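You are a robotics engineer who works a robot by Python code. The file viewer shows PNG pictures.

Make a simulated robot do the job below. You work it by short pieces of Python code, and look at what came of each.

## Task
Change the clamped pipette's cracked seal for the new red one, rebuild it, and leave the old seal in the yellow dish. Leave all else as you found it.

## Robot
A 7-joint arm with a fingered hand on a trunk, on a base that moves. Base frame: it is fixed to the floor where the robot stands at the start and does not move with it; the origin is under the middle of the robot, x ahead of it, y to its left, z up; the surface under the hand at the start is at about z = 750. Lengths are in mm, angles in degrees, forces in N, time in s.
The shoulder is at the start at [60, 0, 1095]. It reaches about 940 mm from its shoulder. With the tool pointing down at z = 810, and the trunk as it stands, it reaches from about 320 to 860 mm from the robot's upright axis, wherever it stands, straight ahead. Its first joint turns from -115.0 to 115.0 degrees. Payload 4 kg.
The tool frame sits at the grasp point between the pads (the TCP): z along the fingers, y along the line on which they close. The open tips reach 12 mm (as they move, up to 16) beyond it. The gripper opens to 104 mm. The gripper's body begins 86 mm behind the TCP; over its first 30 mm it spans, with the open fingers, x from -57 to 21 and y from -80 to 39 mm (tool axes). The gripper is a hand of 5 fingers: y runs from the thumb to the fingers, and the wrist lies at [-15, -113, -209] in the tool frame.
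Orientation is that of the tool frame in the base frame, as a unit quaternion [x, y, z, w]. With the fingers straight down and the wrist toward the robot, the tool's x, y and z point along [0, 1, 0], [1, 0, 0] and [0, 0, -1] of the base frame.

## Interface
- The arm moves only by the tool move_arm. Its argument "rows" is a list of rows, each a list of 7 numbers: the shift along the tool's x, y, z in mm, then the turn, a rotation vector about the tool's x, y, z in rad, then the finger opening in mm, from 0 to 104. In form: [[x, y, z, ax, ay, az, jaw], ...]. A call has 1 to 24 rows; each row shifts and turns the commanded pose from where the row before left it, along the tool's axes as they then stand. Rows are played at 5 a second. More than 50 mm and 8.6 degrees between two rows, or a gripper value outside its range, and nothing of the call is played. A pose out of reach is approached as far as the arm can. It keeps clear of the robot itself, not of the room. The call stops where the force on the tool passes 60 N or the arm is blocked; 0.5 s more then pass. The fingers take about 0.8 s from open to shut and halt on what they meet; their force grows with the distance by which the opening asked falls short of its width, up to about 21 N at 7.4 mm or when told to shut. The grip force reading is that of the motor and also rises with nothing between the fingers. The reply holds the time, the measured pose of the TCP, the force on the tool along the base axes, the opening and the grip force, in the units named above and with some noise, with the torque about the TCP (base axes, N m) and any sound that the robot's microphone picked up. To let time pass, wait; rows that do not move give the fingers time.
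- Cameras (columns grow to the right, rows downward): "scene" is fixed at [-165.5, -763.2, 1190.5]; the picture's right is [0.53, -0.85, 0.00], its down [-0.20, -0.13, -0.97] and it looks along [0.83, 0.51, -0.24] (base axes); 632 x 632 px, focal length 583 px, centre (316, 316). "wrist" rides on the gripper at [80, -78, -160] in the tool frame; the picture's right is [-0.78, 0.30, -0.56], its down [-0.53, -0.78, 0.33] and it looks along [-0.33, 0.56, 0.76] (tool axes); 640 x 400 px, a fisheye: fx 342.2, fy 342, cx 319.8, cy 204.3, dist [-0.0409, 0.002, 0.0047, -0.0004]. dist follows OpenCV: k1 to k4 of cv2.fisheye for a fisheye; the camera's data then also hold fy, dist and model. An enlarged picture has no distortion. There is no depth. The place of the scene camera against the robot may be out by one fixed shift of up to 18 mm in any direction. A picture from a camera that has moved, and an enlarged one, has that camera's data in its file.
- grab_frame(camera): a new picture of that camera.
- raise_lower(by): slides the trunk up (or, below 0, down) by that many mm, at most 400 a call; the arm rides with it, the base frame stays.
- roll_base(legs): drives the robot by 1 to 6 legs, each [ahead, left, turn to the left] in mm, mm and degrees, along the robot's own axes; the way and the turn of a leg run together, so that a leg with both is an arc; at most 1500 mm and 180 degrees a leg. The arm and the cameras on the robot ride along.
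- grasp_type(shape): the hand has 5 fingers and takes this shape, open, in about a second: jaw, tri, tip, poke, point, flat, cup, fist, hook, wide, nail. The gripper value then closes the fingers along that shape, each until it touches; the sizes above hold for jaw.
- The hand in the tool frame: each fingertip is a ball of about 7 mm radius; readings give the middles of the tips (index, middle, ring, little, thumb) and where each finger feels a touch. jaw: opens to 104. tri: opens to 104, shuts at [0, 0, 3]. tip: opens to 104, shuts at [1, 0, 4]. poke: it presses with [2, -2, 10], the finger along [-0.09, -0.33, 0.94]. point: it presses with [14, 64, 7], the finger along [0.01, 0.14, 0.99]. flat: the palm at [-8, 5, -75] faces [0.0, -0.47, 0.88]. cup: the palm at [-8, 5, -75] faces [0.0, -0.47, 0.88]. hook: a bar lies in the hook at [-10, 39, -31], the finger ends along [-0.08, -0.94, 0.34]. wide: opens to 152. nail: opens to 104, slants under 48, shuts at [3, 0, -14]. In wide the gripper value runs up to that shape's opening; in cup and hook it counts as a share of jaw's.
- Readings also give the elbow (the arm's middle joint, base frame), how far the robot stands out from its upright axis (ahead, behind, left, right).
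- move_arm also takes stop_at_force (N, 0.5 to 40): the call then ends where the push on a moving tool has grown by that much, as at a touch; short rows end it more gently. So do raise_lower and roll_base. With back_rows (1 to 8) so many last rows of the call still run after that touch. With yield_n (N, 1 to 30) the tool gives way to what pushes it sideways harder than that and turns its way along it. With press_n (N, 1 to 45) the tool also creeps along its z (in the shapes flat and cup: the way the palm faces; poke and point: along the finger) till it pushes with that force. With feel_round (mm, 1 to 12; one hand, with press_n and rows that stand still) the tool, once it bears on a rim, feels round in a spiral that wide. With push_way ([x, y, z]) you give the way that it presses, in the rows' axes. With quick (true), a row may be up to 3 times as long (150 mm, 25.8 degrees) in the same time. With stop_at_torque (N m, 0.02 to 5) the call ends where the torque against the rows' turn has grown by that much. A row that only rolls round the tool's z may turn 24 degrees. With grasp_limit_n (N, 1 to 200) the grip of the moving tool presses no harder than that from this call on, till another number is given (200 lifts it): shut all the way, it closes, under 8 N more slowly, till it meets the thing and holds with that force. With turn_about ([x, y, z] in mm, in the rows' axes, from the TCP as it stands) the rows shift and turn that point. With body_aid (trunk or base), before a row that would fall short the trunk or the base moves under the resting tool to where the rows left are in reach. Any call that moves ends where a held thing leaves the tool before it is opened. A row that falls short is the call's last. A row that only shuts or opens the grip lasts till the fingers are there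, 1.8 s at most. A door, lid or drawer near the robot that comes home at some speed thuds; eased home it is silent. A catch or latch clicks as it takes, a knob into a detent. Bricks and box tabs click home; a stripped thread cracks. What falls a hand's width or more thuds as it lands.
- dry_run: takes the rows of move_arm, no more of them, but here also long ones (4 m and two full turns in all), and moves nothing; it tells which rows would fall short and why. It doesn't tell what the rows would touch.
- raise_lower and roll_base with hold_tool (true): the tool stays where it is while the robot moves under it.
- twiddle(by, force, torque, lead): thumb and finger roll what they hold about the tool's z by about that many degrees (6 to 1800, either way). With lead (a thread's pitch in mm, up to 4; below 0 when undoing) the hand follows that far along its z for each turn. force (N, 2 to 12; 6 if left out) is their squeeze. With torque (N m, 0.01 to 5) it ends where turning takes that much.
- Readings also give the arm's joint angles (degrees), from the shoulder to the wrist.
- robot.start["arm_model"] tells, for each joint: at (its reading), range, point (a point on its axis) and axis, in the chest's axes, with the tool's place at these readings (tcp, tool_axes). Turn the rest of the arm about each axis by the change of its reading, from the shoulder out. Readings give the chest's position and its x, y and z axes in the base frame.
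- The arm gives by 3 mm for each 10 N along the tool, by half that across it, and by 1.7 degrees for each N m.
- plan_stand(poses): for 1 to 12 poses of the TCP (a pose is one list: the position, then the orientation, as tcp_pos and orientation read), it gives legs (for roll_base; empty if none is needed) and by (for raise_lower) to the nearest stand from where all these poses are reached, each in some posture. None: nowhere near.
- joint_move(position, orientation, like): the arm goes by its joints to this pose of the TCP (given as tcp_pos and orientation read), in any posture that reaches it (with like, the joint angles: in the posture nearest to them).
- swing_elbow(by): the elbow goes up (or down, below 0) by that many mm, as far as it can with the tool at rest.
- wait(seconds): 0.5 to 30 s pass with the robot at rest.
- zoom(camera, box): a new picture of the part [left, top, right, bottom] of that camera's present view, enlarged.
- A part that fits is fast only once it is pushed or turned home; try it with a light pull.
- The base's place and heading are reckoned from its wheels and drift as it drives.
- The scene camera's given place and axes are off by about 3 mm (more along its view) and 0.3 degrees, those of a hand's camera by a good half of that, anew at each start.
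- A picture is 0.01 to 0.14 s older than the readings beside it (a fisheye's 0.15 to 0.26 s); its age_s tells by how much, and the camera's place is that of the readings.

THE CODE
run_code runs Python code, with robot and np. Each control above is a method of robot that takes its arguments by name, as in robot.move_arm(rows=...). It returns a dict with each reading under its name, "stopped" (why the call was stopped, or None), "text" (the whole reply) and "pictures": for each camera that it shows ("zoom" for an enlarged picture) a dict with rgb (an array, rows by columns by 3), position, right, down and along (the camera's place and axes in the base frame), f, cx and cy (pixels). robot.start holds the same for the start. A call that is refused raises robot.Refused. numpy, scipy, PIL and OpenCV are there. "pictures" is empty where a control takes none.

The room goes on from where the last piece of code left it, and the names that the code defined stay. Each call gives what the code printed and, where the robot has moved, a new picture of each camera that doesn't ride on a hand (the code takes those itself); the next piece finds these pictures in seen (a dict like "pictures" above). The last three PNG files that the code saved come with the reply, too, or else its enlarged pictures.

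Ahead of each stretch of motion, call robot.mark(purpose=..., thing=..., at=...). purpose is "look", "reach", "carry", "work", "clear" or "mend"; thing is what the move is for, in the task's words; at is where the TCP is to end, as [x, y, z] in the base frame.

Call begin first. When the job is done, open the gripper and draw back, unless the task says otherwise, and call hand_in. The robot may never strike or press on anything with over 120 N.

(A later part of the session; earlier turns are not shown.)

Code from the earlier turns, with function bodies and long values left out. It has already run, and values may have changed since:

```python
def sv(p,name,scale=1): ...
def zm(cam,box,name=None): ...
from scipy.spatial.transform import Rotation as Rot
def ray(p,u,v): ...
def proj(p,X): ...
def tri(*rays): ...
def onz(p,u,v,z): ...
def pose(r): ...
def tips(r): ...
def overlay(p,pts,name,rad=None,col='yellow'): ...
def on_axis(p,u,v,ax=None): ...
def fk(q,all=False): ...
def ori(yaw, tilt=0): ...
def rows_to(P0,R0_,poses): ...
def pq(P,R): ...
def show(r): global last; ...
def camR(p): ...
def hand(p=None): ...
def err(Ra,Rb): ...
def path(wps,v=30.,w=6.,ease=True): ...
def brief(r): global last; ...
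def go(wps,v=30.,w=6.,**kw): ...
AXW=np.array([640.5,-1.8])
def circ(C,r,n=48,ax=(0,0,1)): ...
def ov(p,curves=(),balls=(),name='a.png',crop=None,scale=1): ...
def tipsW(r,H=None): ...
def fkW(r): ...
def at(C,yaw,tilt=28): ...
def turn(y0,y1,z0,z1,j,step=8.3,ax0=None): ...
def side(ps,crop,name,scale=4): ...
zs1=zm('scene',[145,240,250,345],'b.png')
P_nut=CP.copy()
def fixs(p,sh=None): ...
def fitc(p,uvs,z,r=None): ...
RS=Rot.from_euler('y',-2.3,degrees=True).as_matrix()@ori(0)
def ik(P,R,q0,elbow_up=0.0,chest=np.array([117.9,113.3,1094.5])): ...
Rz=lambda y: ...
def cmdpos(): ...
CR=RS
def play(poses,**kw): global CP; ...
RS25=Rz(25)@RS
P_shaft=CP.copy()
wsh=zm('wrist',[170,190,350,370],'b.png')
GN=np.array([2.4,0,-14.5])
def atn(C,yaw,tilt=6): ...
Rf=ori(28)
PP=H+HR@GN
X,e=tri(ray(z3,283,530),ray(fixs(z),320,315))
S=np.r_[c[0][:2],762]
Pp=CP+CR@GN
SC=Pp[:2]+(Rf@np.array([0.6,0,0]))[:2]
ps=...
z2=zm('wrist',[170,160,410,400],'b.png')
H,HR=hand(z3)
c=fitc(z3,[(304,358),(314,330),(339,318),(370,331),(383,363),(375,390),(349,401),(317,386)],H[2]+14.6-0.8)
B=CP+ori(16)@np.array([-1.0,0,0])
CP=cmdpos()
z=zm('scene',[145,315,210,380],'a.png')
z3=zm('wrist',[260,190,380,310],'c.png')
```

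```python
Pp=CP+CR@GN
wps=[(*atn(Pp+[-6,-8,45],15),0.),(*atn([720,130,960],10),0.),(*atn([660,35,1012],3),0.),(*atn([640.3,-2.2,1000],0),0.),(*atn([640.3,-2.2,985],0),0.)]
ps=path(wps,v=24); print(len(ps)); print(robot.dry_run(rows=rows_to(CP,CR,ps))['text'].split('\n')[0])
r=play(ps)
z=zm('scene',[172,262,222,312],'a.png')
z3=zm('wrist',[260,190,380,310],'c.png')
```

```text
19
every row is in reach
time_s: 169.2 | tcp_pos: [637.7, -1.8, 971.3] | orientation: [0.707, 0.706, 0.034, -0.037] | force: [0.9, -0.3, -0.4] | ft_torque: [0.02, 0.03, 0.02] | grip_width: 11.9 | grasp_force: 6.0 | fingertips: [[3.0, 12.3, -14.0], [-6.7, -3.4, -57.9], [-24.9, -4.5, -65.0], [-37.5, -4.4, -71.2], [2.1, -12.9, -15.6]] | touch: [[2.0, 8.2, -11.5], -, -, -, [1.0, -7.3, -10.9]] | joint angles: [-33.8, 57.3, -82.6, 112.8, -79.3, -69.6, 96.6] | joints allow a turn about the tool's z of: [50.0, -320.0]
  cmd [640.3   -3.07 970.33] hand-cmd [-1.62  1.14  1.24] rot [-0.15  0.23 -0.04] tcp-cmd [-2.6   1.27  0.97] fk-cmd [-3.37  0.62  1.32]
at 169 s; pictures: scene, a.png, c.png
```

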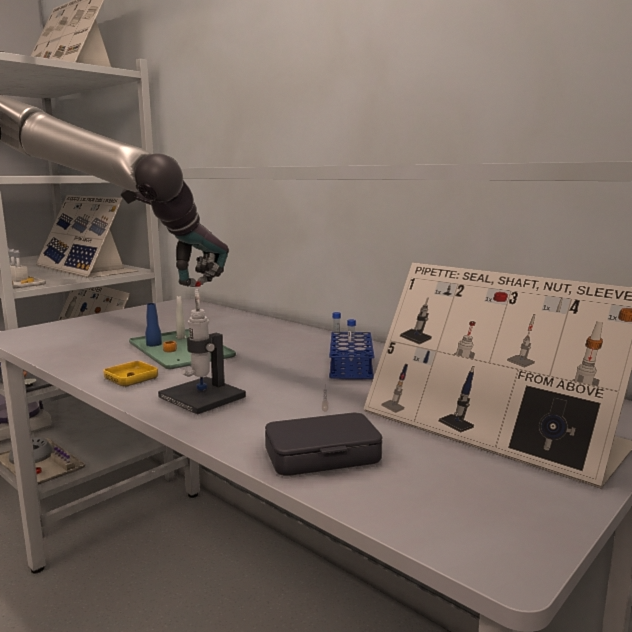

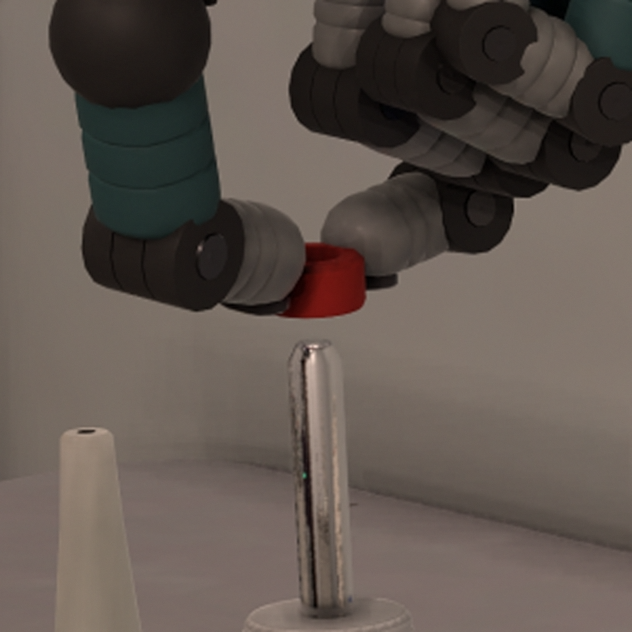

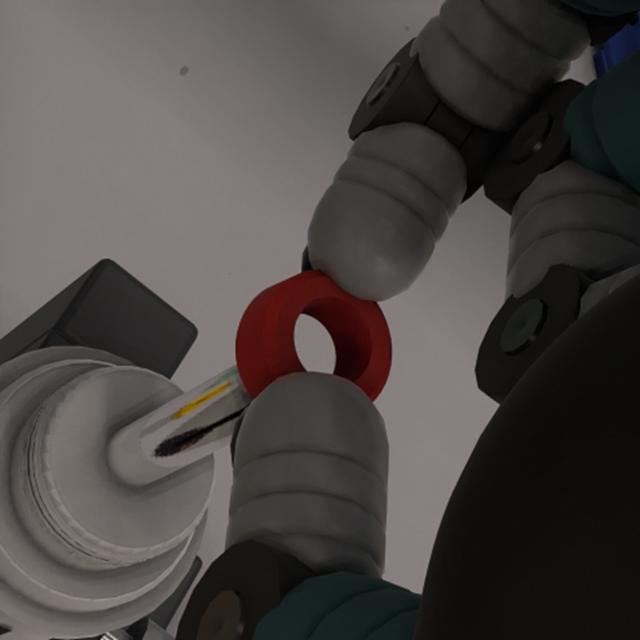

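```python
print('z',on_axis(fixs(z),314,256,AXW),on_axis(fixs(z),366,304,AXW),on_axis(fixs(z),315,345,AXW),on_axis(fixs(z),326,613,AXW))
ztop=on_axis(fixs(z),314,256,AXW)[1]
ch=fitc(z3,[(294,336),(301,311),(326,297),(355,309),(370,340),(363,368),(302,363)],ztop); print('hole top',ch)
cb=fitc(z3,[(236,345),(243,316),(260,295),(240,375),(250,394)],ztop-7.0,7.9); print('seal bottom',cb)
cr=fitc(z3,[(107,455),(113,436),(112,472),(130,487)],930.4,4.0); print('rod foot',cr)
cn=fitc(z3,[(47,450),(60,402),(85,375),(120,365),(160,377),(60,505),(90,541),(135,557),(180,541),(207,505),(215,470)],930.4); print('neck',cn)
ov(z3,[circ([*cn[0][:2],z_],r_) for z_,r_ in ((968,4),(955,4),(930.4,4),(930.4,12),(ztop,4.4),(ztop-7,7.9))],[],'a.png',crop=(20,240,420,600),scale=2.4)
```

```text
z [  0.76 984.81] [  8.06 977.23] [  0.26 971.26] [ -0.09 929.92]
hole top (array([640.69,  -0.19,   4.58]), array([-0.04, -0.08,  0.  ,  0.07,  0.02, -0.09,  0.12]))
seal bottom (array([640.75,  -0.2 ]), array([-0.04, -0.03,  0.03,  0.05, -0.01]))
rod foot (array([640.03,  -1.21]), array([ 0.  ,  0.03, -0.04,  0.04]))
neck (array([639.59,  -0.87,  12.02]), array([-0.37, -0.  ,  0.37,  0.31, -0.26, -0.32,  0.1 ,  0.42,  0.14, -0.17, -0.21]))
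at 169 s; pictures: a.png
```

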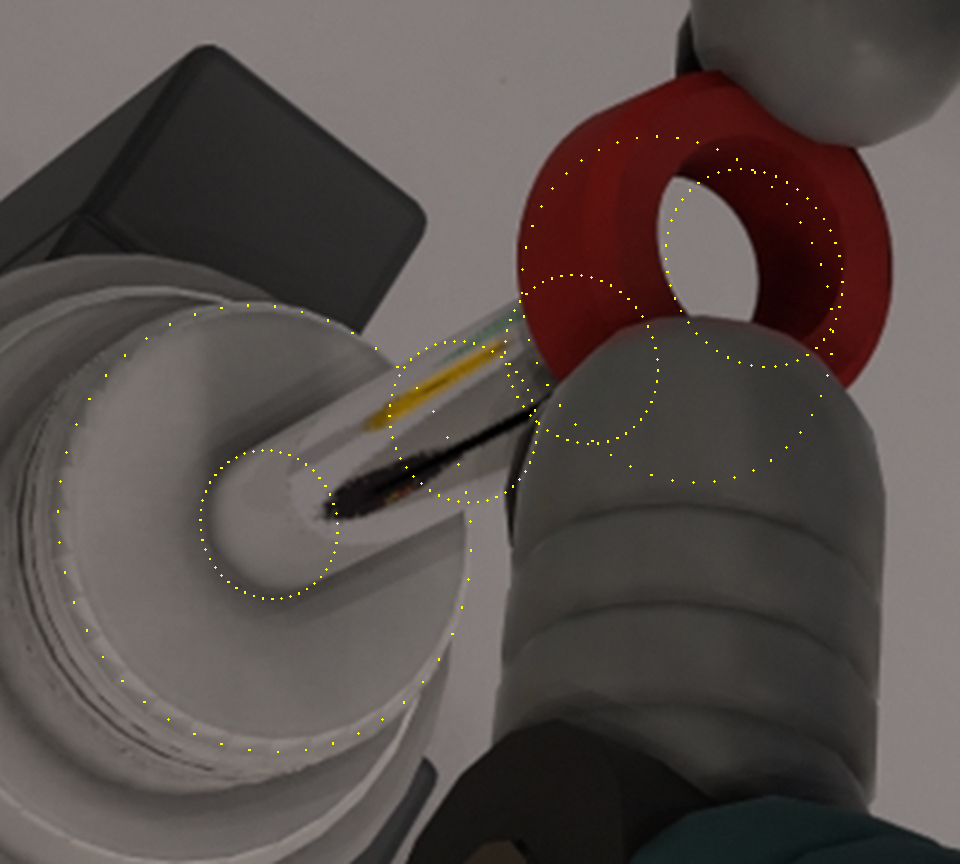

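```python
AXR=np.array([639.55,-3.0])
robot.mark(purpose='carry',thing='new red seal',at=list(map(float,atn([*AXR,938],0)[0])))
ps=[(*atn([*AXR,z_],0),0.) for z_ in (983.5,981.5,979.5,977.5,975.5,973,970,967)]
r=play(ps,stop_at_force=2.2); print(CP+CR@GN)
z=zm('scene',[172,268,222,318],'a.png')
z3=zm('wrist',[260,190,380,310],'c.png')
```

```text
time_s: 171.4 | tcp_pos: [636.4, -2.3, 956.4] | orientation: [0.707, 0.706, 0.034, -0.037] | force: [-1.0, 0.0, -1.2] | ft_torque: [-0.02, -0.04, -0.04] | grip_width: 11.5 | grasp_force: 6.0 | fingertips: [[3.0, 12.3, -14.0], [-6.7, -3.4, -57.9], [-24.9, -4.5, -65.0], [-37.5, -4.4, -71.2], [2.1, -12.9, -15.6]] | touch: [[1.6, 7.2, -10.4], -, -, -, [1.6, -6.4, -10.7]] | joint angles: [-33.0, 58.7, -81.2, 113.3, -77.2, -69.5, 95.1] | joints allow a turn about the tool's z of: [50.0, -320.0] | stopped in row 8: the force on the tool changed by as much as was asked; the commanded pose now lies on the row's line, as far along as the tool got
  STOPPED: stopped in row 8: the force on the tool changed by as much as was asked; the commanded pose now lies on the row's line, as far along as the tool got  hand [637.95  -2.98 957.41] fk [636.72  -2.63 957.7 ] rot vs last row [-0.17  0.29 -0.1 ]
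[639.55  -3.   972.3 ]
at 171 s; pictures: scene, a.png, c.png
```

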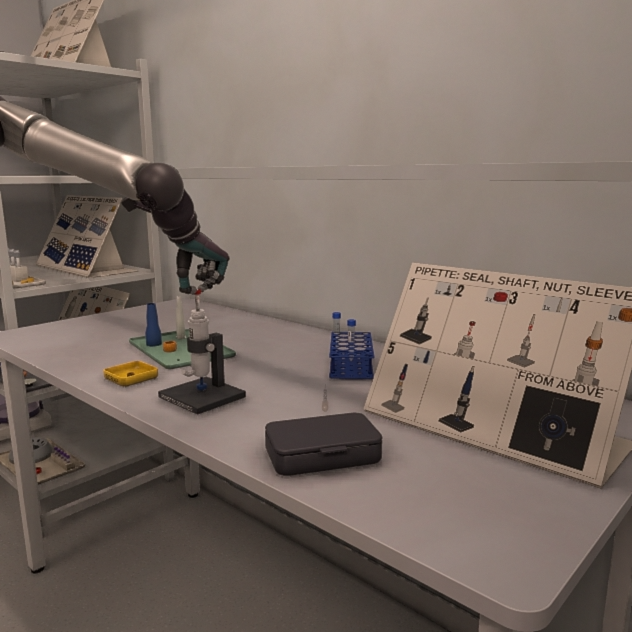

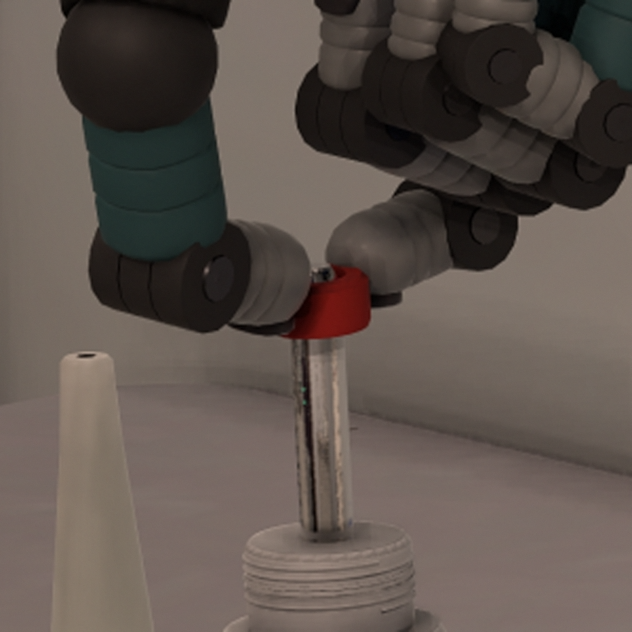

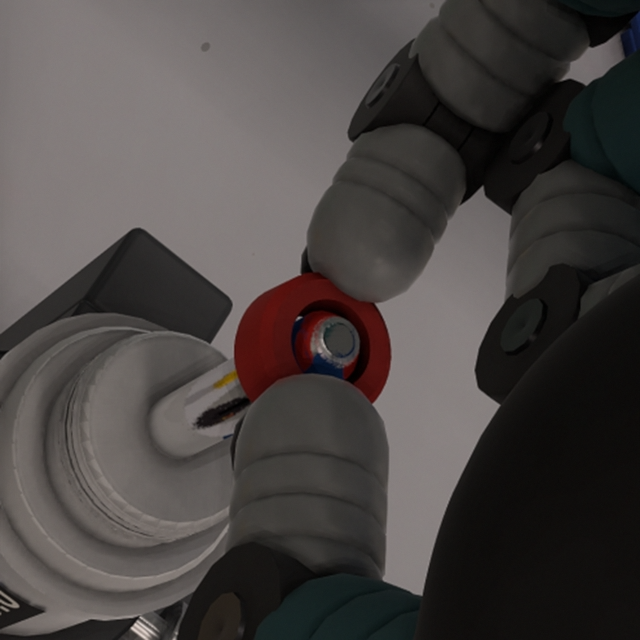

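```python
AXR=np.array([639.3,-2.9])
ps=[(*atn([*AXR,z_],0),0.) for z_ in (970,966,961,956,951,947,944,942,940.5,939,937.5,936,934.5)]
r=play(ps,stop_at_force=4); print(CP+CR@GN)
z=zm('scene',[172,282,222,332],'a.png')
z3=zm('wrist',[260,190,380,310],'c.png')
```

```text
time_s: 174.5 | tcp_pos: [637.5, -3.3, 923.5] | orientation: [0.707, 0.706, 0.034, -0.037] | force: [-0.7, -0.1, 2.5] | ft_torque: [0.04, -0.01, -0.02] | grip_width: 11.9 | grasp_force: 6.5 | fingertips: [[3.0, 12.3, -14.0], [-6.7, -3.4, -57.9], [-24.9, -4.5, -65.0], [-37.5, -4.4, -71.2], [2.6, -12.8, -15.9]] | touch: [[3.3, 7.5, -9.5], -, -, -, [0.7, -7.1, -9.8]] | joint angles: [-31.1, 61.2, -76.6, 114.1, -72.4, -67.9, 91.3] | joints allow a turn about the tool's z of: [50.0, -320.0] | stopped in row 13: the force on the tool changed by as much as was asked; the commanded pose now lies on the row's line, as far along as the tool got
  STOPPED: stopped in row 13: the force on the tool changed by as much as was asked; the commanded pose now lies on the row's line, as far along as the tool got  hand [637.97  -3.5  923.61] fk [637.01  -2.47 924.82] rot vs last row [-0.1   0.24 -0.12]
[639.3  -2.9 938. ]
at 174 s; pictures: scene, a.png, c.png
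```

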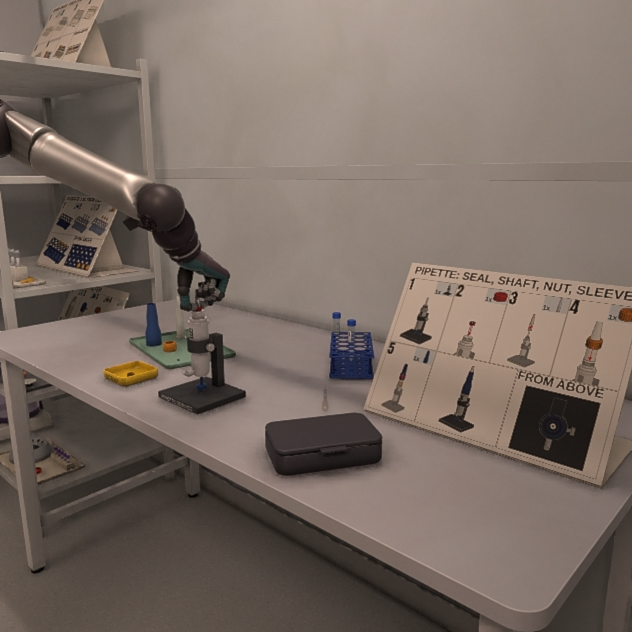

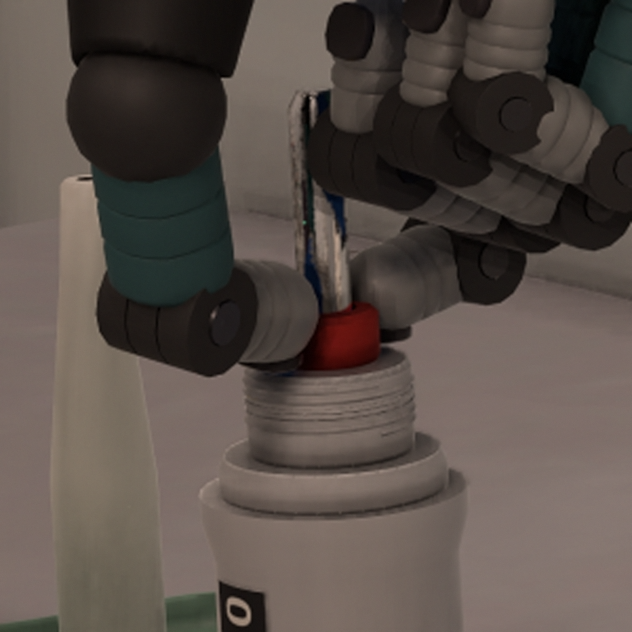

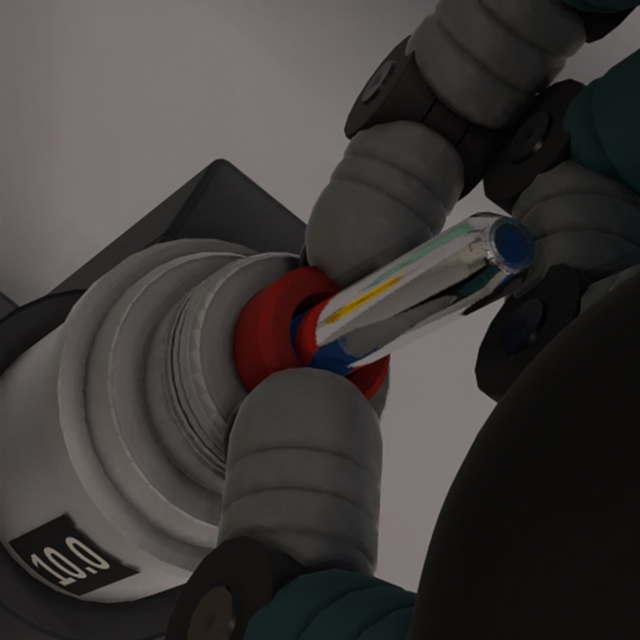

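```python
robot.mark(purpose='clear',thing='new red seal',at=[639,-4,1000])
ps=[(*atn([*AXR,938.8],0),24.)]
r=play(ps)
r=go([(*atn([*AXR,980],0),26),(*atn([AXR[0]+3,AXR[1]+5,1015],1),32)],v=22)
z=zm('scene',[172,282,222,332],'a.png')
z3=zm('wrist',[220,210,340,330],'c.png')
robot.mark(purpose='reach',thing='shaft',at=[929,344,804])
r=robot.grasp_type(shape='tri'); brief(r); CJ=104.
wps=[([730,110,1010],Rz(12)@RS,80),([880,285,940],Rz(23)@RS,52),([P_shaft[0],P_shaft[1],893],RS25,42)]
ps=path(wps,v=36); print(len(ps)); d=robot.dry_run(rows=rows_to(CP,CR,ps+[(P_shaft,RS25,36)])); print(d['text'].split('\n')[0])
if 'every row' in d['text']:
    r=play(ps)
    wsh2=zm('wrist',[170,190,350,370],'b.png')
```

```text
time_s: 175.9 | tcp_pos: [637.6, -3.1, 924.0] | orientation: [0.707, 0.706, 0.034, -0.037] | force: [0.7, 0.8, 0.4] | ft_torque: [-0.02, 0.01, 0.0] | grip_width: 23.8 | grasp_force: 0.0 | fingertips: [[1.6, 19.1, -13.7], [-8.0, -4.2, -48.4], [-25.2, -8.1, -56.8], [-35.4, -8.5, -61.7], [1.7, -19.7, -15.3]] | joint angles: [-31.1, 61.2, -76.7, 114.1, -72.4, -67.9, 91.3] | joints allow a turn about the tool's z of: [50.0, -320.0]
  cmd [639.3   -3.77 924.13] hand-cmd [-1.21  0.5  -0.03] rot [-0.09  0.23 -0.12] tcp-cmd [-1.7   0.67 -0.13] fk-cmd [-1.99  0.69  1.11]
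time_s: 177.5 | tcp_pos: [641.1, 2.2, 1000.2] | orientation: [0.702, 0.711, 0.037, -0.036] | force: [-0.4, 0.0, 0.9] | ft_torque: [0.01, -0.05, 0.05] | grip_width: 30.5 | grasp_force: 0.0 | fingertips: [[2.7, 23.0, -13.2], [-7.9, -4.3, -47.3], [-24.8, -6.8, -55.9], [-35.4, -8.5, -61.7], [1.9, -21.8, -15.6]] | joint angles: [-35.4, 54.5, -85.7, 111.2, -83.3, -70.7, 99.4] | joints allow a turn about the tool's z of: [50.0, -320.0]
  cmd [ 642.32    1.23 1000.33] hand-cmd [-0.48 -0.32  2.11] rot [-0.03 -0.21 -0.24] tcp-cmd [-1.22  0.97 -0.13] fk-cmd [-2.42 -0.12  1.9 ]
time_s: 178.4 | tcp_pos: [641.2, 2.3, 1000.0] | orientation: [0.701, 0.711, 0.038, -0.036] | force: [0.7, 0.2, -0.3] | ft_torque: [0.01, 0.02, -0.01] | grip_width: 93.6 | grasp_force: 0.0 | fingertips: [[8.1, 56.8, 3.0], [-9.0, 54.9, 3.7], [-24.8, -6.8, -55.9], [-35.4, -8.5, -61.7], [1.4, -57.8, 2.5]] | joint angles: [-35.4, 54.5, -85.7, 111.1, -83.3, -70.7, 99.3]
16
every row is in reach
time_s: 183.0 | tcp_pos: [927.4, 345.2, 893.2] | orientation: [0.537, 0.843, 0.017, 0.009] | force: [0.2, -0.6, 0.0] | ft_torque: [-0.03, -0.01, -0.02] | grip_width: 40.8 | grasp_force: 0.1 | fingertips: [[9.3, 28.5, 3.2], [-8.2, 27.6, 4.0], [-24.8, -6.8, -55.4], [-35.4, -8.5, -61.7], [0.3, -28.9, 3.1]] | joint angles: [-31.6, 84.5, -74.2, 36.0, -83.8, -51.5, 143.6] | joints allow a turn about the tool's z of: [20.0, -30.0]
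  cmd [929.02 344.53 893.  ] hand-cmd [-0.59  1.3   0.27] rot [ 0.06  0.03 -0.09] tcp-cmd [-1.62  0.67  0.2 ] fk-cmd [-2.22  1.7   1.18]
at 183 s; pictures: scene, a.png, c.png, b.png
```

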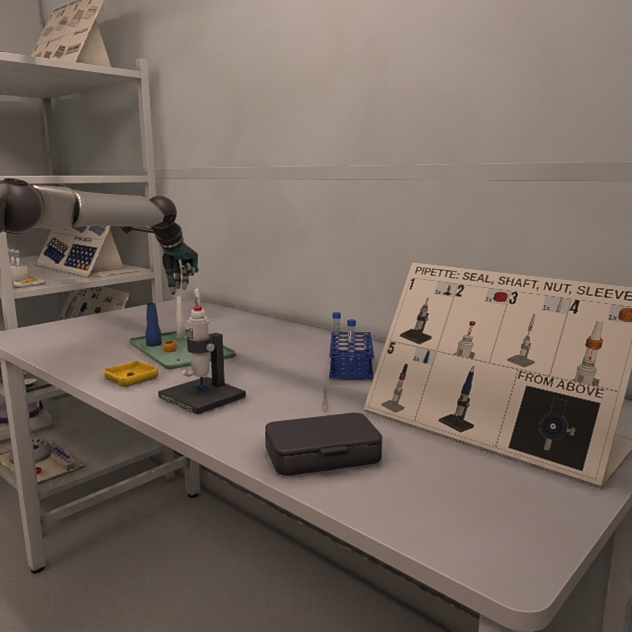

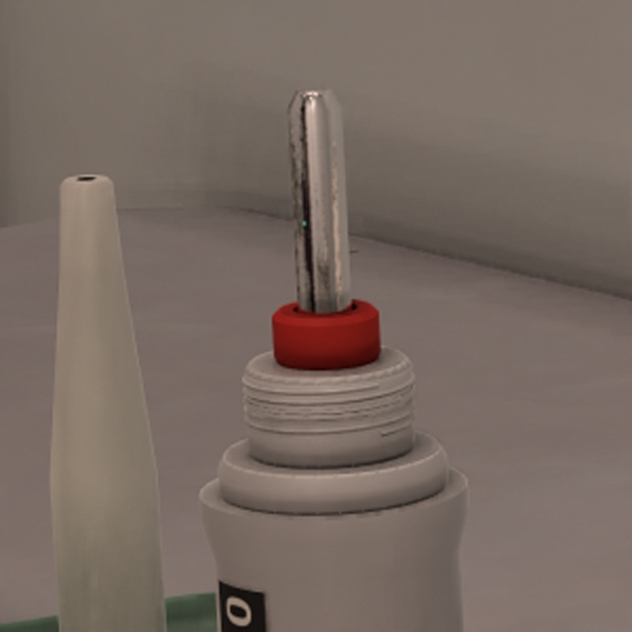

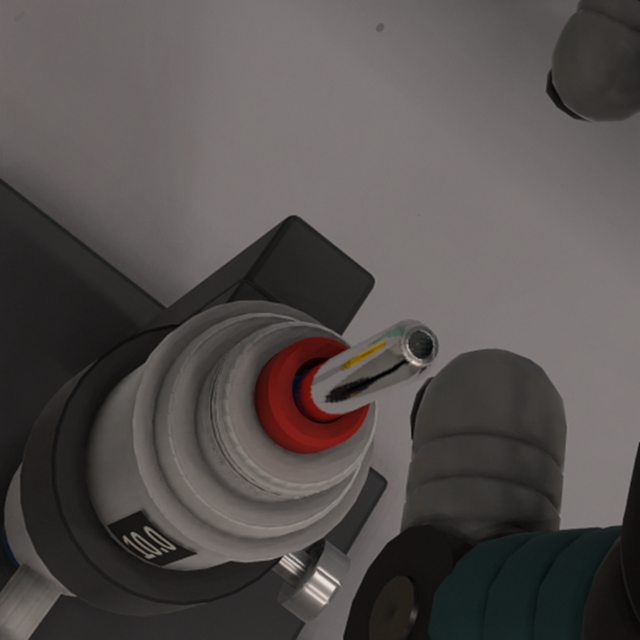

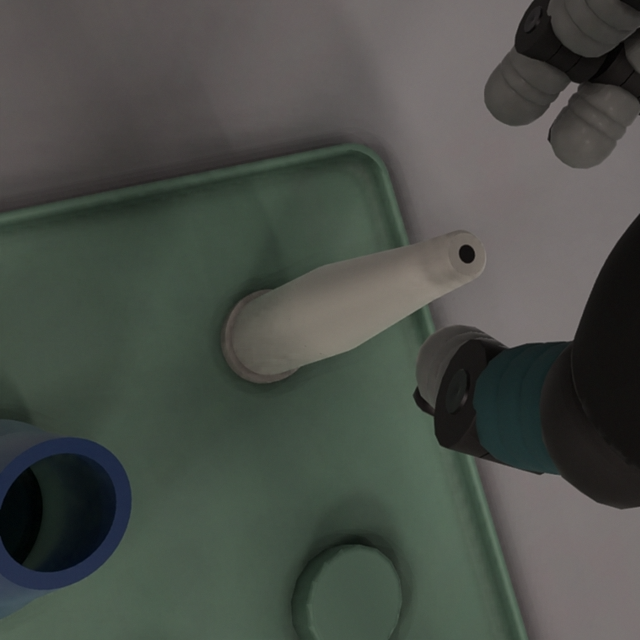

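```python
H=hand(wsh2)[0]; tp=onz(wsh2,467,254,868); print(tp,tp-H, onz(wsh,460,241,868)-hand(wsh)[0])
tgt=CP.copy(); tgt[:2]+= (tp-H)[:2]-np.array([0.9,0.5]); tgt[2]=803.6; print(tgt)
assert np.linalg.norm(tgt[:2]-CP[:2])<4
r=go([([tgt[0],tgt[1],860],RS25,40),(tgt,RS25,34)],v=24)
robot.mark(purpose='carry',thing='shaft',at=[638,-3,980])
r=play([(CP.copy(),CR,6.)],grasp_limit_n=200)
zg=zm('scene',[145,275,230,360],'a.png'); wg=zm('wrist',[225,190,410,310],'b.png')
```

```text
[932.93 344.35 868.  ] [  4.5   -1.49 -25.27] [  6.15   1.17 -26.9 ]
[932.62 342.54 803.6 ]
Traceback (most recent call last):
  File "code63", line 3, in <module>
    assert np.linalg.norm(tgt[:2]-CP[:2])<4
           ^^^^^^^^^^^^^^^^^^^^^^^^^^^^^^^^
AssertionError
at 183 s; pictures: none, as the robot has not moved
```

```python
tgt=np.array([P_shaft[0]+1.5,P_shaft[1]-1.5,803.6])
r=go([([tgt[0],tgt[1],860],RS25,40),(tgt,RS25,34)],v=24)
wg=zm('wrist',[200,190,350,340],'b.png'); H=hand(wg)[0]
zg=zm('scene',[145,275,230,360],'a.png')
```

```text
time_s: 184.7 | tcp_pos: [929.2, 344.0, 803.2] | orientation: [0.537, 0.843, 0.016, 0.01] | force: [0.6, 0.3, -0.3] | ft_torque: [0.02, 0.01, -0.02] | grip_width: 34.3 | grasp_force: 0.2 | fingertips: [[8.9, 24.1, 3.5], [-8.8, 23.8, 4.2], [-24.8, -6.8, -55.4], [-35.4, -8.5, -61.7], [0.0, -24.0, 2.5]] | joint angles: [-29.6, 92.0, -71.1, 32.5, -81.2, -44.5, 141.5] | joints allow a turn about the tool's z of: [20.0, -20.0]
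  cmd [930.52 343.03 803.6 ] hand-cmd [-0.43  0.39  0.63] rot [ 0.08 -0.01 -0.02] tcp-cmd [-1.32  0.97 -0.4 ] fk-cmd [-2.24  1.39  2.2 ]
at 185 s; pictures: scene, b.png, a.png
```

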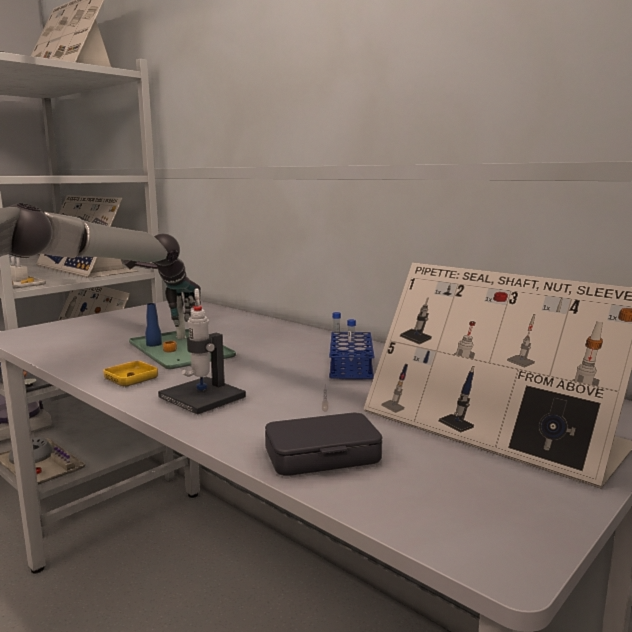

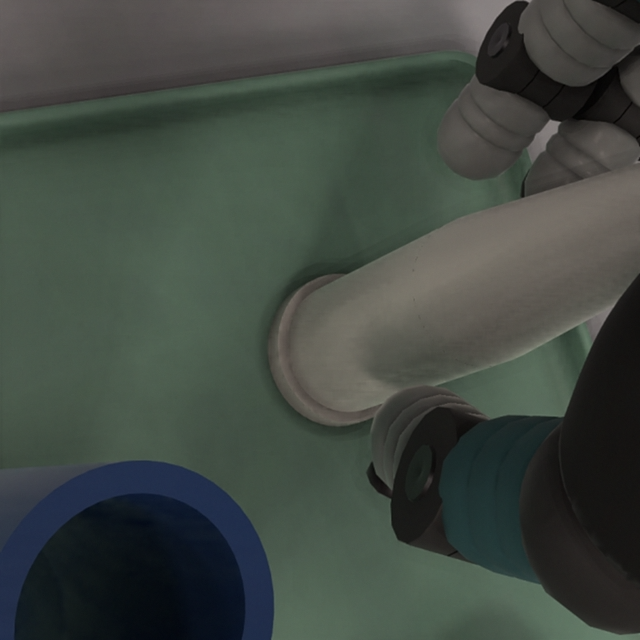

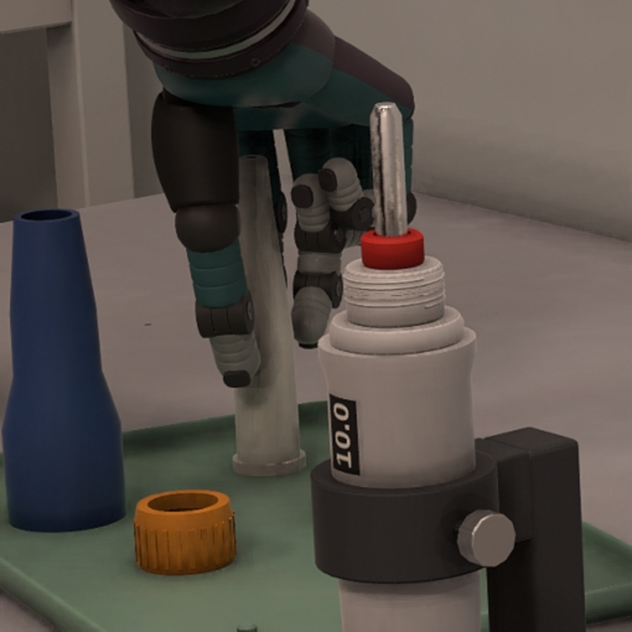

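```python
robot.mark(purpose='carry',thing='shaft',at=[638,-3,980])
B=CP+[-0.3,0.7,0]
r=play([(B,CR,24.),(B,CR,6.)],grasp_limit_n=200)
wg=zm('wrist',[200,190,350,340],'b.png')
x,y=CP[:2]
wps=[([x,y,835],RS25,6),([x-3,y-3,865],RS25,6),([865,265,965],Rz(22)@RS,6),([735,110,1045],Rz(11)@RS,6),([655,18,1058],Rz(2)@RS,6),([638.2,-3.2,1044],RS,6),([638.2,-3.2,1028],RS,6)]
ps=path(wps,v=29); print(len(ps)); d=robot.dry_run(rows=rows_to(CP,CR,ps+[([638.2,-3.2,975],RS,6)] if len(ps)<24 else ps)); print(d['text'].split('\n')[0])
if 'every row' in d['text'] and last['grasp_force']>8:
    r=play(ps)
    zz=zm('scene',[145,210,250,315],'a.png')
    ww=zm('wrist',[225,190,410,310],'c.png')
```

```text
time_s: 186.1 | tcp_pos: [928.8, 344.0, 802.8] | orientation: [0.537, 0.843, 0.017, 0.009] | force: [-1.1, -0.2, -0.1] | ft_torque: [-0.03, -0.02, 0.03] | grip_width: 19.7 | grasp_force: 18.4 | fingertips: [[9.0, 15.1, 3.5], [-9.0, 15.7, 2.8], [-24.9, -7.1, -57.9], [-36.1, -7.9, -63.7], [0.3, -13.1, 2.1]] | touch: [[7.2, 10.7, 2.9], [-6.9, 11.4, 3.1], -, -, [-0.1, -7.7, 2.0]] | joint angles: [-29.7, 92.0, -71.1, 32.7, -81.1, -44.5, 141.3] | joints allow a turn about the tool's z of: [20.0, -20.0]
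  cmd [930.22 343.73 803.6 ] hand-cmd [-0.48 -0.31  0.2 ] rot [ 0.09  0.   -0.03] tcp-cmd [-1.42  0.27 -0.8 ] fk-cmd [-2.27  0.5   1.84]
23
every row is in reach
time_s: 191.6 | tcp_pos: [635.6, -2.5, 1029.4] | orientation: [0.707, 0.707, 0.012, 0.015] | force: [-0.1, 0.7, 0.0] | ft_torque: [-0.04, 0.03, 0.0] | grip_width: 15.2 | grasp_force: 21.1 | fingertips: [[8.0, 14.2, 3.9], [-9.8, 13.8, 2.6], [-25.2, -3.8, -66.5], [-36.7, -5.7, -69.6], [-0.8, -12.1, 1.5]] | touch: [[5.9, 9.9, 3.3], [-7.8, 11.2, 3.3], -, -, [0.2, -9.1, 2.4]] | joint angles: [-41.8, 52.6, -91.7, 113.2, -85.7, -66.2, 99.1] | joints allow a turn about the tool's z of: [50.0, -320.0]
  cmd [ 638.2   -3.2 1028. ] hand-cmd [-0.61  1.73  1.07] rot [-0.16 -0.06  0.05] tcp-cmd [-2.6  0.7  1.4] fk-cmd [-3.03  0.83  2.01]
at 192 s; pictures: scene, b.png, a.png, c.png
```

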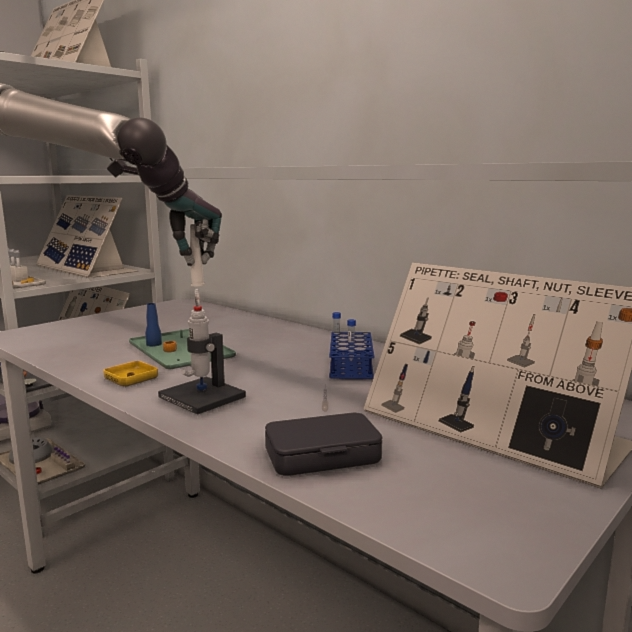

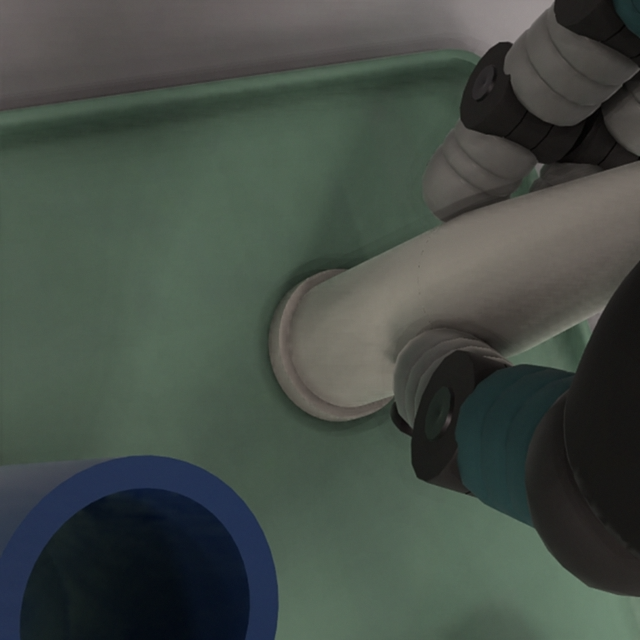

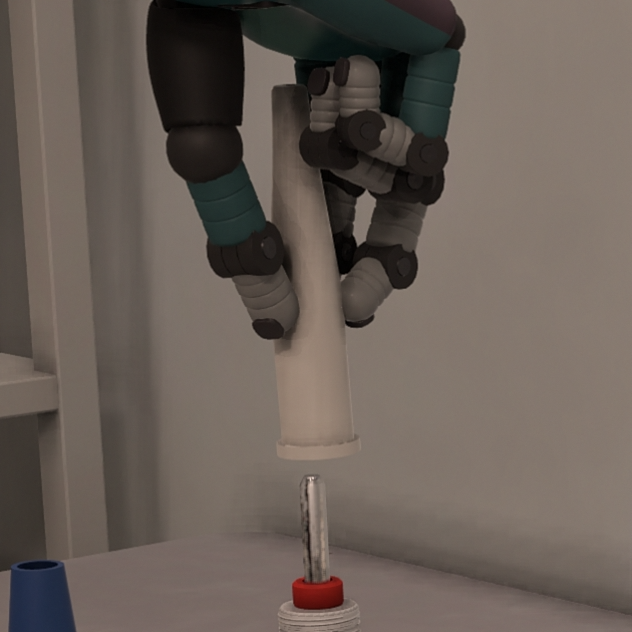

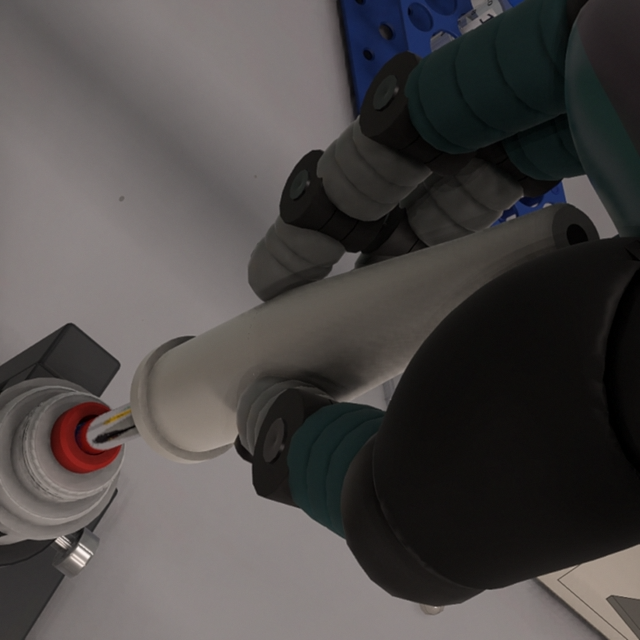

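```python
zf=fixs(zz)
zb_=0.5*(on_axis(zf,277,455,AXW)[1]+on_axis(zf,360.5,450,AXW)[1]); print('flange bottom z',zb_, on_axis(zf,277,452,AXW),on_axis(zf,360.5,447,AXW),'tip',on_axis(zf,289.5,87,AXW),'rod',on_axis(zf,312.5,478,AXW))
fl=fitc(ww,[(130.5,394),(135,424),(149,446),(137,364),(152,346),(170,458)],zb_,12.9); print('flange',fl)
tp=onz(ww,576.5,234,zb_+113.5); print('tip',tp)
sl=fitc(ww,[(51,440),(56,420),(68,408),(57,458),(72,470)],930.6,7.9); print('seal bottom',sl)
sl2=fitc(ww,[(75,434),(82,418),(80,450),(92,455)],937.5,4.6); print('seal hole',sl2)
print(hand(ww)[0])
```

```text
flange bottom z 979.1308802606638 [-10.28 979.78] [ 15.54 980.4 ] tip [  -0.82 1093.3 ] rod [  0.24 971.02]
flange (array([642.95,  -2.86]), array([-0.3 ,  0.05,  0.24,  0.01,  0.2 , -0.05]))
tip [ 640.61   -1.1  1092.63]
seal bottom (array([642.36,  -0.91]), array([-0.01, -0.05,  0.08,  0.02,  0.03]))
seal hole (array([641.75,  -0.8 ]), array([-0.17,  0.15,  0.13,  0.02]))
[ 637.59   -1.47 1029.07]
at 192 s; pictures: none, as the robot has not moved
```

```python
Rc=Rot.from_rotvec(np.radians([1.06,1.26,0])).as_matrix()
off=np.array([4.0,-1.4,-49.5]); F=CP+off+np.array([-1.05,2.1,0])
R2=Rc@CR; P2=F-Rc@off; print(P2)
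robot.mark(purpose='carry',thing='shaft',at=[float(P2[0]),float(P2[1]),979.5])
ps=[(P2-[0,0,k],R2,6.) for k in (2,6,11,17,23,29,34,37.5)]
r=play(ps,stop_at_force=3.5)
zz=zm('scene',[145,232,250,337],'a.png')
ww=zm('wrist',[225,190,410,310],'c.png')
```

```text
[ 638.24   -2.02 1028.09]
time_s: 193.9 | tcp_pos: [637.2, -1.7, 990.5] | orientation: [0.708, 0.707, 0.01, 0.001] | force: [0.2, 0.2, 0.0] | ft_torque: [0.02, 0.0, 0.0] | grip_width: 14.8 | grasp_force: 20.7 | fingertips: [[8.0, 14.2, 3.9], [-9.8, 13.8, 2.6], [-25.2, -3.8, -66.5], [-36.7, -5.7, -69.6], [-0.8, -12.1, 1.5]] | touch: [[5.5, 10.0, 2.7], [-6.8, 10.4, 3.2], -, -, [0.3, -8.8, 1.7]] | joint angles: [-38.9, 54.8, -86.0, 114.3, -81.7, -64.7, 96.1] | joints allow a turn about the tool's z of: [50.0, -320.0]
  cmd [638.24  -2.02 990.59] hand-cmd [-0.45  1.06 -0.61] rot [-0.31  0.02  0.12] tcp-cmd [-1.04  0.32 -0.09] fk-cmd [-2.54  0.21  1.08]
at 194 s; pictures: scene, a.png, c.png
```

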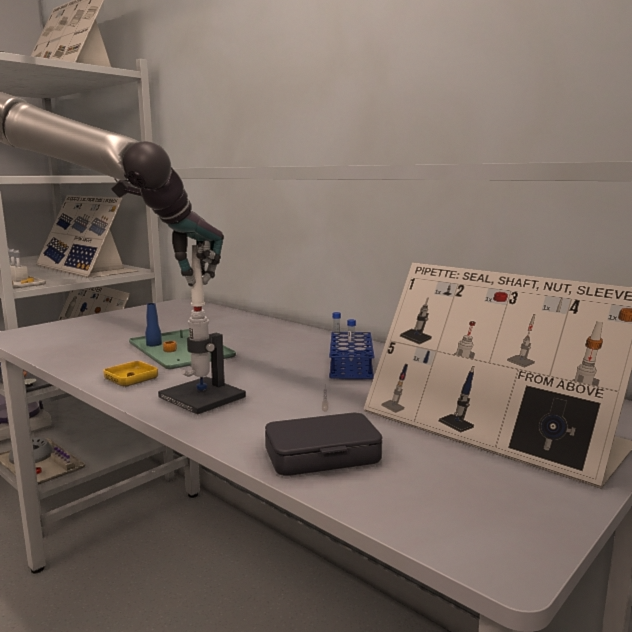

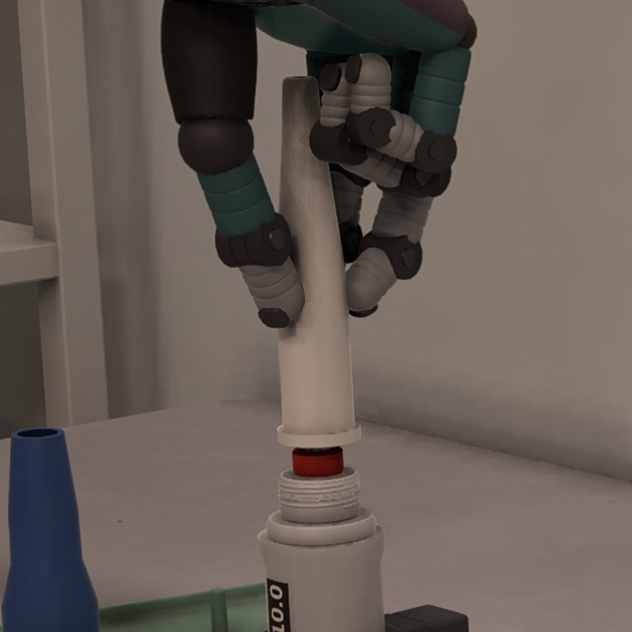

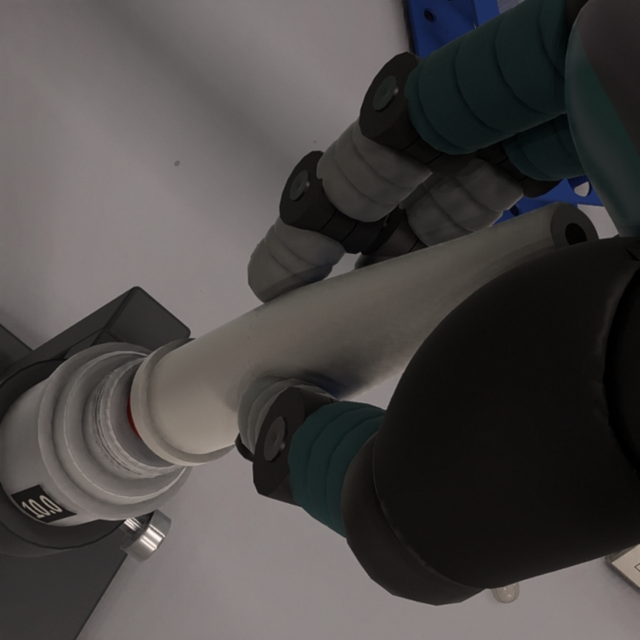

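```python
zf=fixs(zz)
zb_=0.5*(on_axis(zf,277,441,AXW)[1]+on_axis(zf,361,438,AXW)[1]); print(zb_,on_axis(zf,277,441,AXW),on_axis(zf,361,438,AXW))
fl=fitc(ww,[(130,396),(134.5,426),(148,448),(136,367),(151,349),(170,461)],zb_,12.9); print('flange',fl)
nk=fitc(ww,[(36,420),(43,385),(62,360),(100,343),(41,460),(62,495),(100,518),(140,516)],911.6); print('shoulder',nk)
d=nk[0][:2]-fl[0]; print('wrist says',d)
d=np.clip(0.5*(d+np.array([-0.5,0.5])),-1.2,1.2); B=CP+np.r_[d,0]
ps=[(B-[0,0,k],CR,6.) for k in (1,2.5,4,5.5,7,8.5,10,11.5,13,14.5)]
r=play(ps,stop_at_force=5)
zz=zm('scene',[145,240,250,345],'a.png')
ww=zm('wrist',[225,190,410,310],'c.png')
side([zs1,zz],(250,370,390,510),'b.png',4)
```

```text
940.6639810321134 [-12.24 940.78] [ 13.91 940.55]
flange (array([641.31,  -1.53]), array([-0.29, -0.02,  0.22,  0.08,  0.16, -0.  ]))
shoulder (array([639.92,  -0.03,  20.02]), array([-0.27,  0.32,  0.27, -0.26, -0.2 , -0.02,  0.21, -0.05]))
wrist says [-1.39  1.5 ]
time_s: 196.1 | tcp_pos: [636.1, 1.1, 980.5] | orientation: [0.708, 0.707, 0.01, 0.001] | force: [0.3, -1.0, 3.7] | ft_torque: [0.0, -0.04, 0.0] | grip_width: 14.7 | grasp_force: 20.9 | fingertips: [[7.9, 12.9, 2.8], [-9.8, 13.8, 2.6], [-25.2, -3.8, -66.5], [-36.7, -5.7, -69.6], [-1.3, -11.7, 1.8]] | touch: [[5.9, 10.3, 2.7], [-6.7, 10.6, 2.2], -, -, [-1.0, -9.2, 2.3]] | joint angles: [-38.6, 55.6, -84.4, 115.0, -79.8, -63.9, 94.7] | joints allow a turn about the tool's z of: [50.0, -320.0]
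  cmd [637.3   -1.02 976.09] hand-cmd [-0.9   2.05  2.79] rot [-0.34 -0.03  0.04] tcp-cmd [-1.2   2.12  4.41] fk-cmd [-1.62  1.29  3.96]
at 196 s; pictures: scene, a.png, c.png, b.png
```

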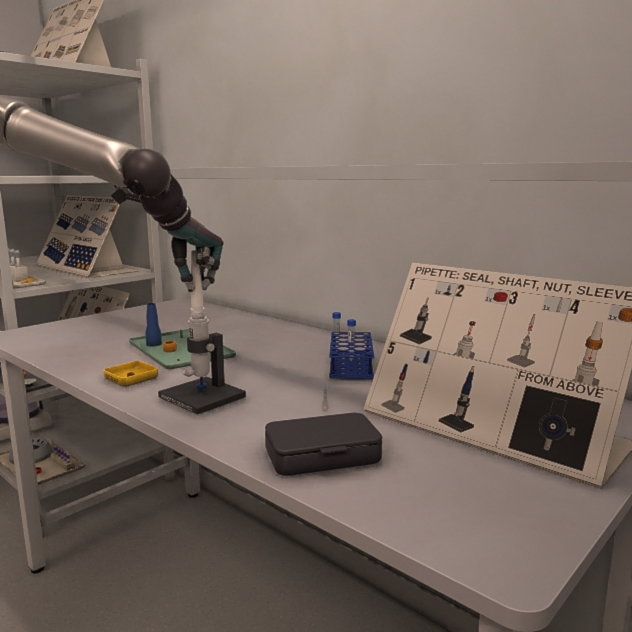

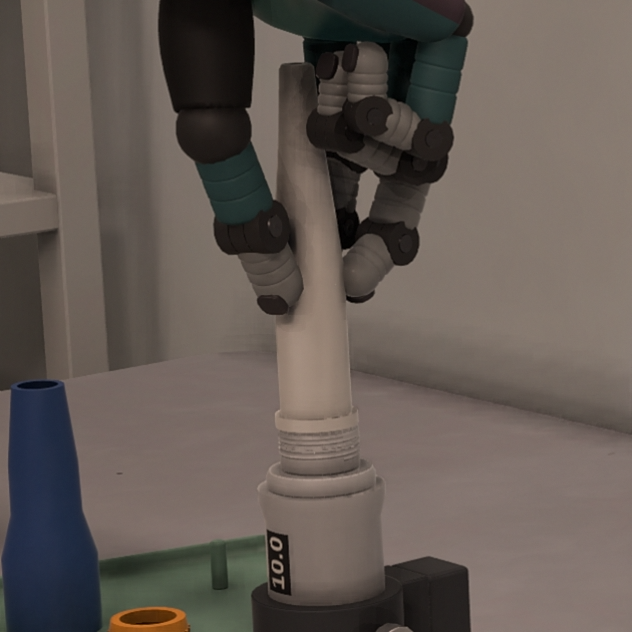

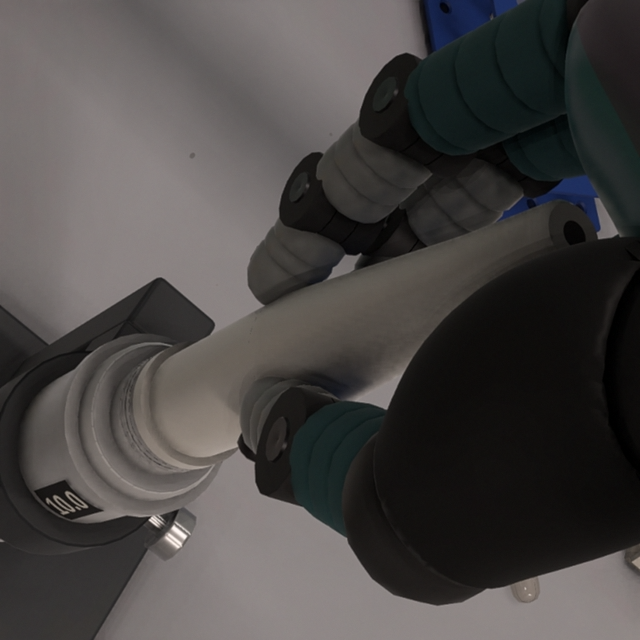

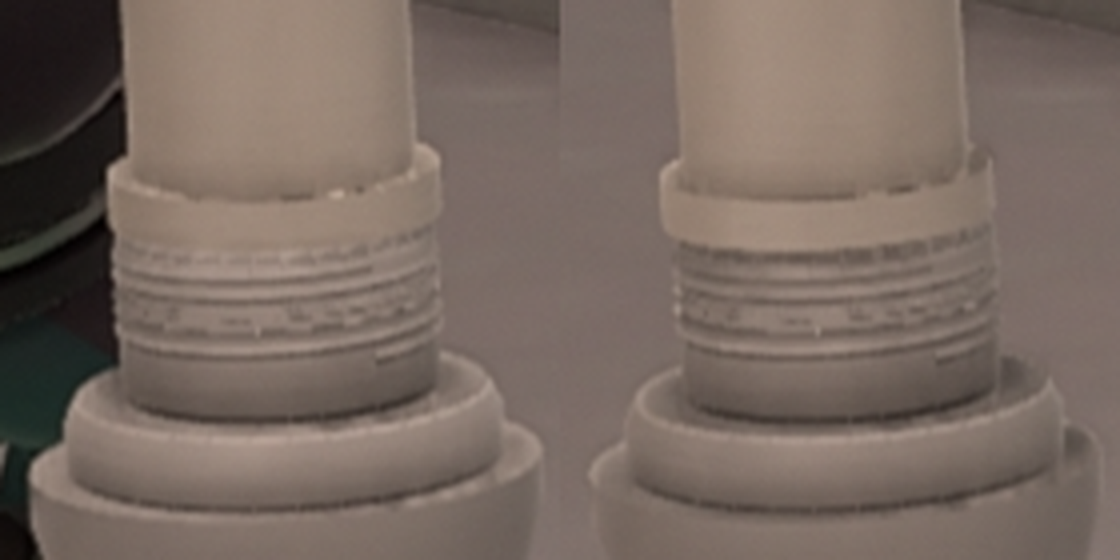

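```python
robot.mark(purpose='clear',thing='shaft',at=[640,0,1075])
r=play([(CP+[0,0,2.5],CR,36.)])
r=go([([638,-1.5,1020],ori(0),42),([640,0,1072],ori(0),48)],v=30)
zz=zm('scene',[145,240,250,345],'a.png')
robot.mark(purpose='reach',thing='nut',at=[830,278,770])
wps=[([665,35,1085],ori(2,4),50),([765,180,990],ori(8,17),52),([824,270,850],ori(12,27),52),(P_nut+[0,0,28],ori(12,28),50)]
ps=path(wps,v=35); print(len(ps)); d=robot.dry_run(rows=rows_to(CP,CR,ps+[(P_nut,ori(12,28),46)])); print(d['text'].split('\n')[0])
if 'every row' in d['text']:
    r=play(ps)
    wn2=zm('wrist',[230,190,350,310],'c.png'); z=zm('scene',[135,300,220,385],'b.png')
```

```text
time_s: 196.9 | tcp_pos: [636.4, 0.5, 980.2] | orientation: [0.707, 0.707, 0.01, 0.001] | force: [-0.6, 0.7, 0.4] | ft_torque: [0.01, 0.03, 0.02] | grip_width: 25.1 | grasp_force: 0.1 | fingertips: [[7.9, 19.1, 3.6], [-9.3, 20.6, 2.7], [-24.3, -4.8, -64.7], [-36.7, -5.7, -69.6], [-1.3, -18.4, 2.2]] | joint angles: [-38.5, 55.5, -84.4, 115.1, -79.9, -64.0, 94.6] | joints allow a turn about the tool's z of: [50.0, -320.0]
  cmd [637.3   -1.02 978.59] hand-cmd [-1.22  2.11 -0.3 ] rot [-0.31  0.08  0.09] tcp-cmd [-0.9   1.52  1.61] fk-cmd [-2.34  0.92  1.05]
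time_s: 198.8 | tcp_pos: [640.4, 1.1, 1072.3] | orientation: [0.707, 0.707, 0.0, 0.001] | force: [0.6, -0.2, 0.0] | ft_torque: [-0.01, 0.02, -0.01] | grip_width: 47.3 | grasp_force: 0.0 | fingertips: [[7.8, 31.0, 4.6], [-9.5, 30.7, 3.9], [-25.0, -6.6, -55.0], [-35.9, -8.3, -62.3], [-1.6, -30.4, 3.2]] | joint angles: [-43.3, 50.3, -96.5, 107.5, -94.4, -69.7, 107.4] | joints allow a turn about the tool's z of: [50.0, -140.0]
  cmd [ 640.   -0. 1072.] hand-cmd [-0.54  2.27  1.24] rot [ 0.08 -0.04  0.04] tcp-cmd [0.4 1.1 0.3] fk-cmd [-3.14  0.71  1.3 ]
16
every row is in reach
time_s: 202.7 | tcp_pos: [827.9, 278.9, 797.6] | orientation: [0.612, 0.754, 0.15, -0.187] | force: [0.4, -0.1, 0.0] | ft_torque: [-0.01, 0.0, 0.01] | grip_width: 50.5 | grasp_force: 0.0 | fingertips: [[8.2, 32.2, 2.8], [-8.7, 31.8, 3.4], [-25.0, -6.6, -55.0], [-35.9, -8.3, -62.3], [0.2, -34.1, 2.4]] | joint angles: [-31.8, 81.7, -55.1, 69.5, -60.0, -58.5, 120.7] | joints allow a turn about the tool's z of: [30.0, -70.0]
  cmd [830.32 278.48 798.1 ] hand-cmd [-1.04  1.21  0.51] rot [-0.32  0.19 -0.01] tcp-cmd [-2.42  0.42 -0.5 ] fk-cmd [-2.96 -0.7  -0.29]
at 203 s; pictures: scene, a.png, c.png, b.png
```

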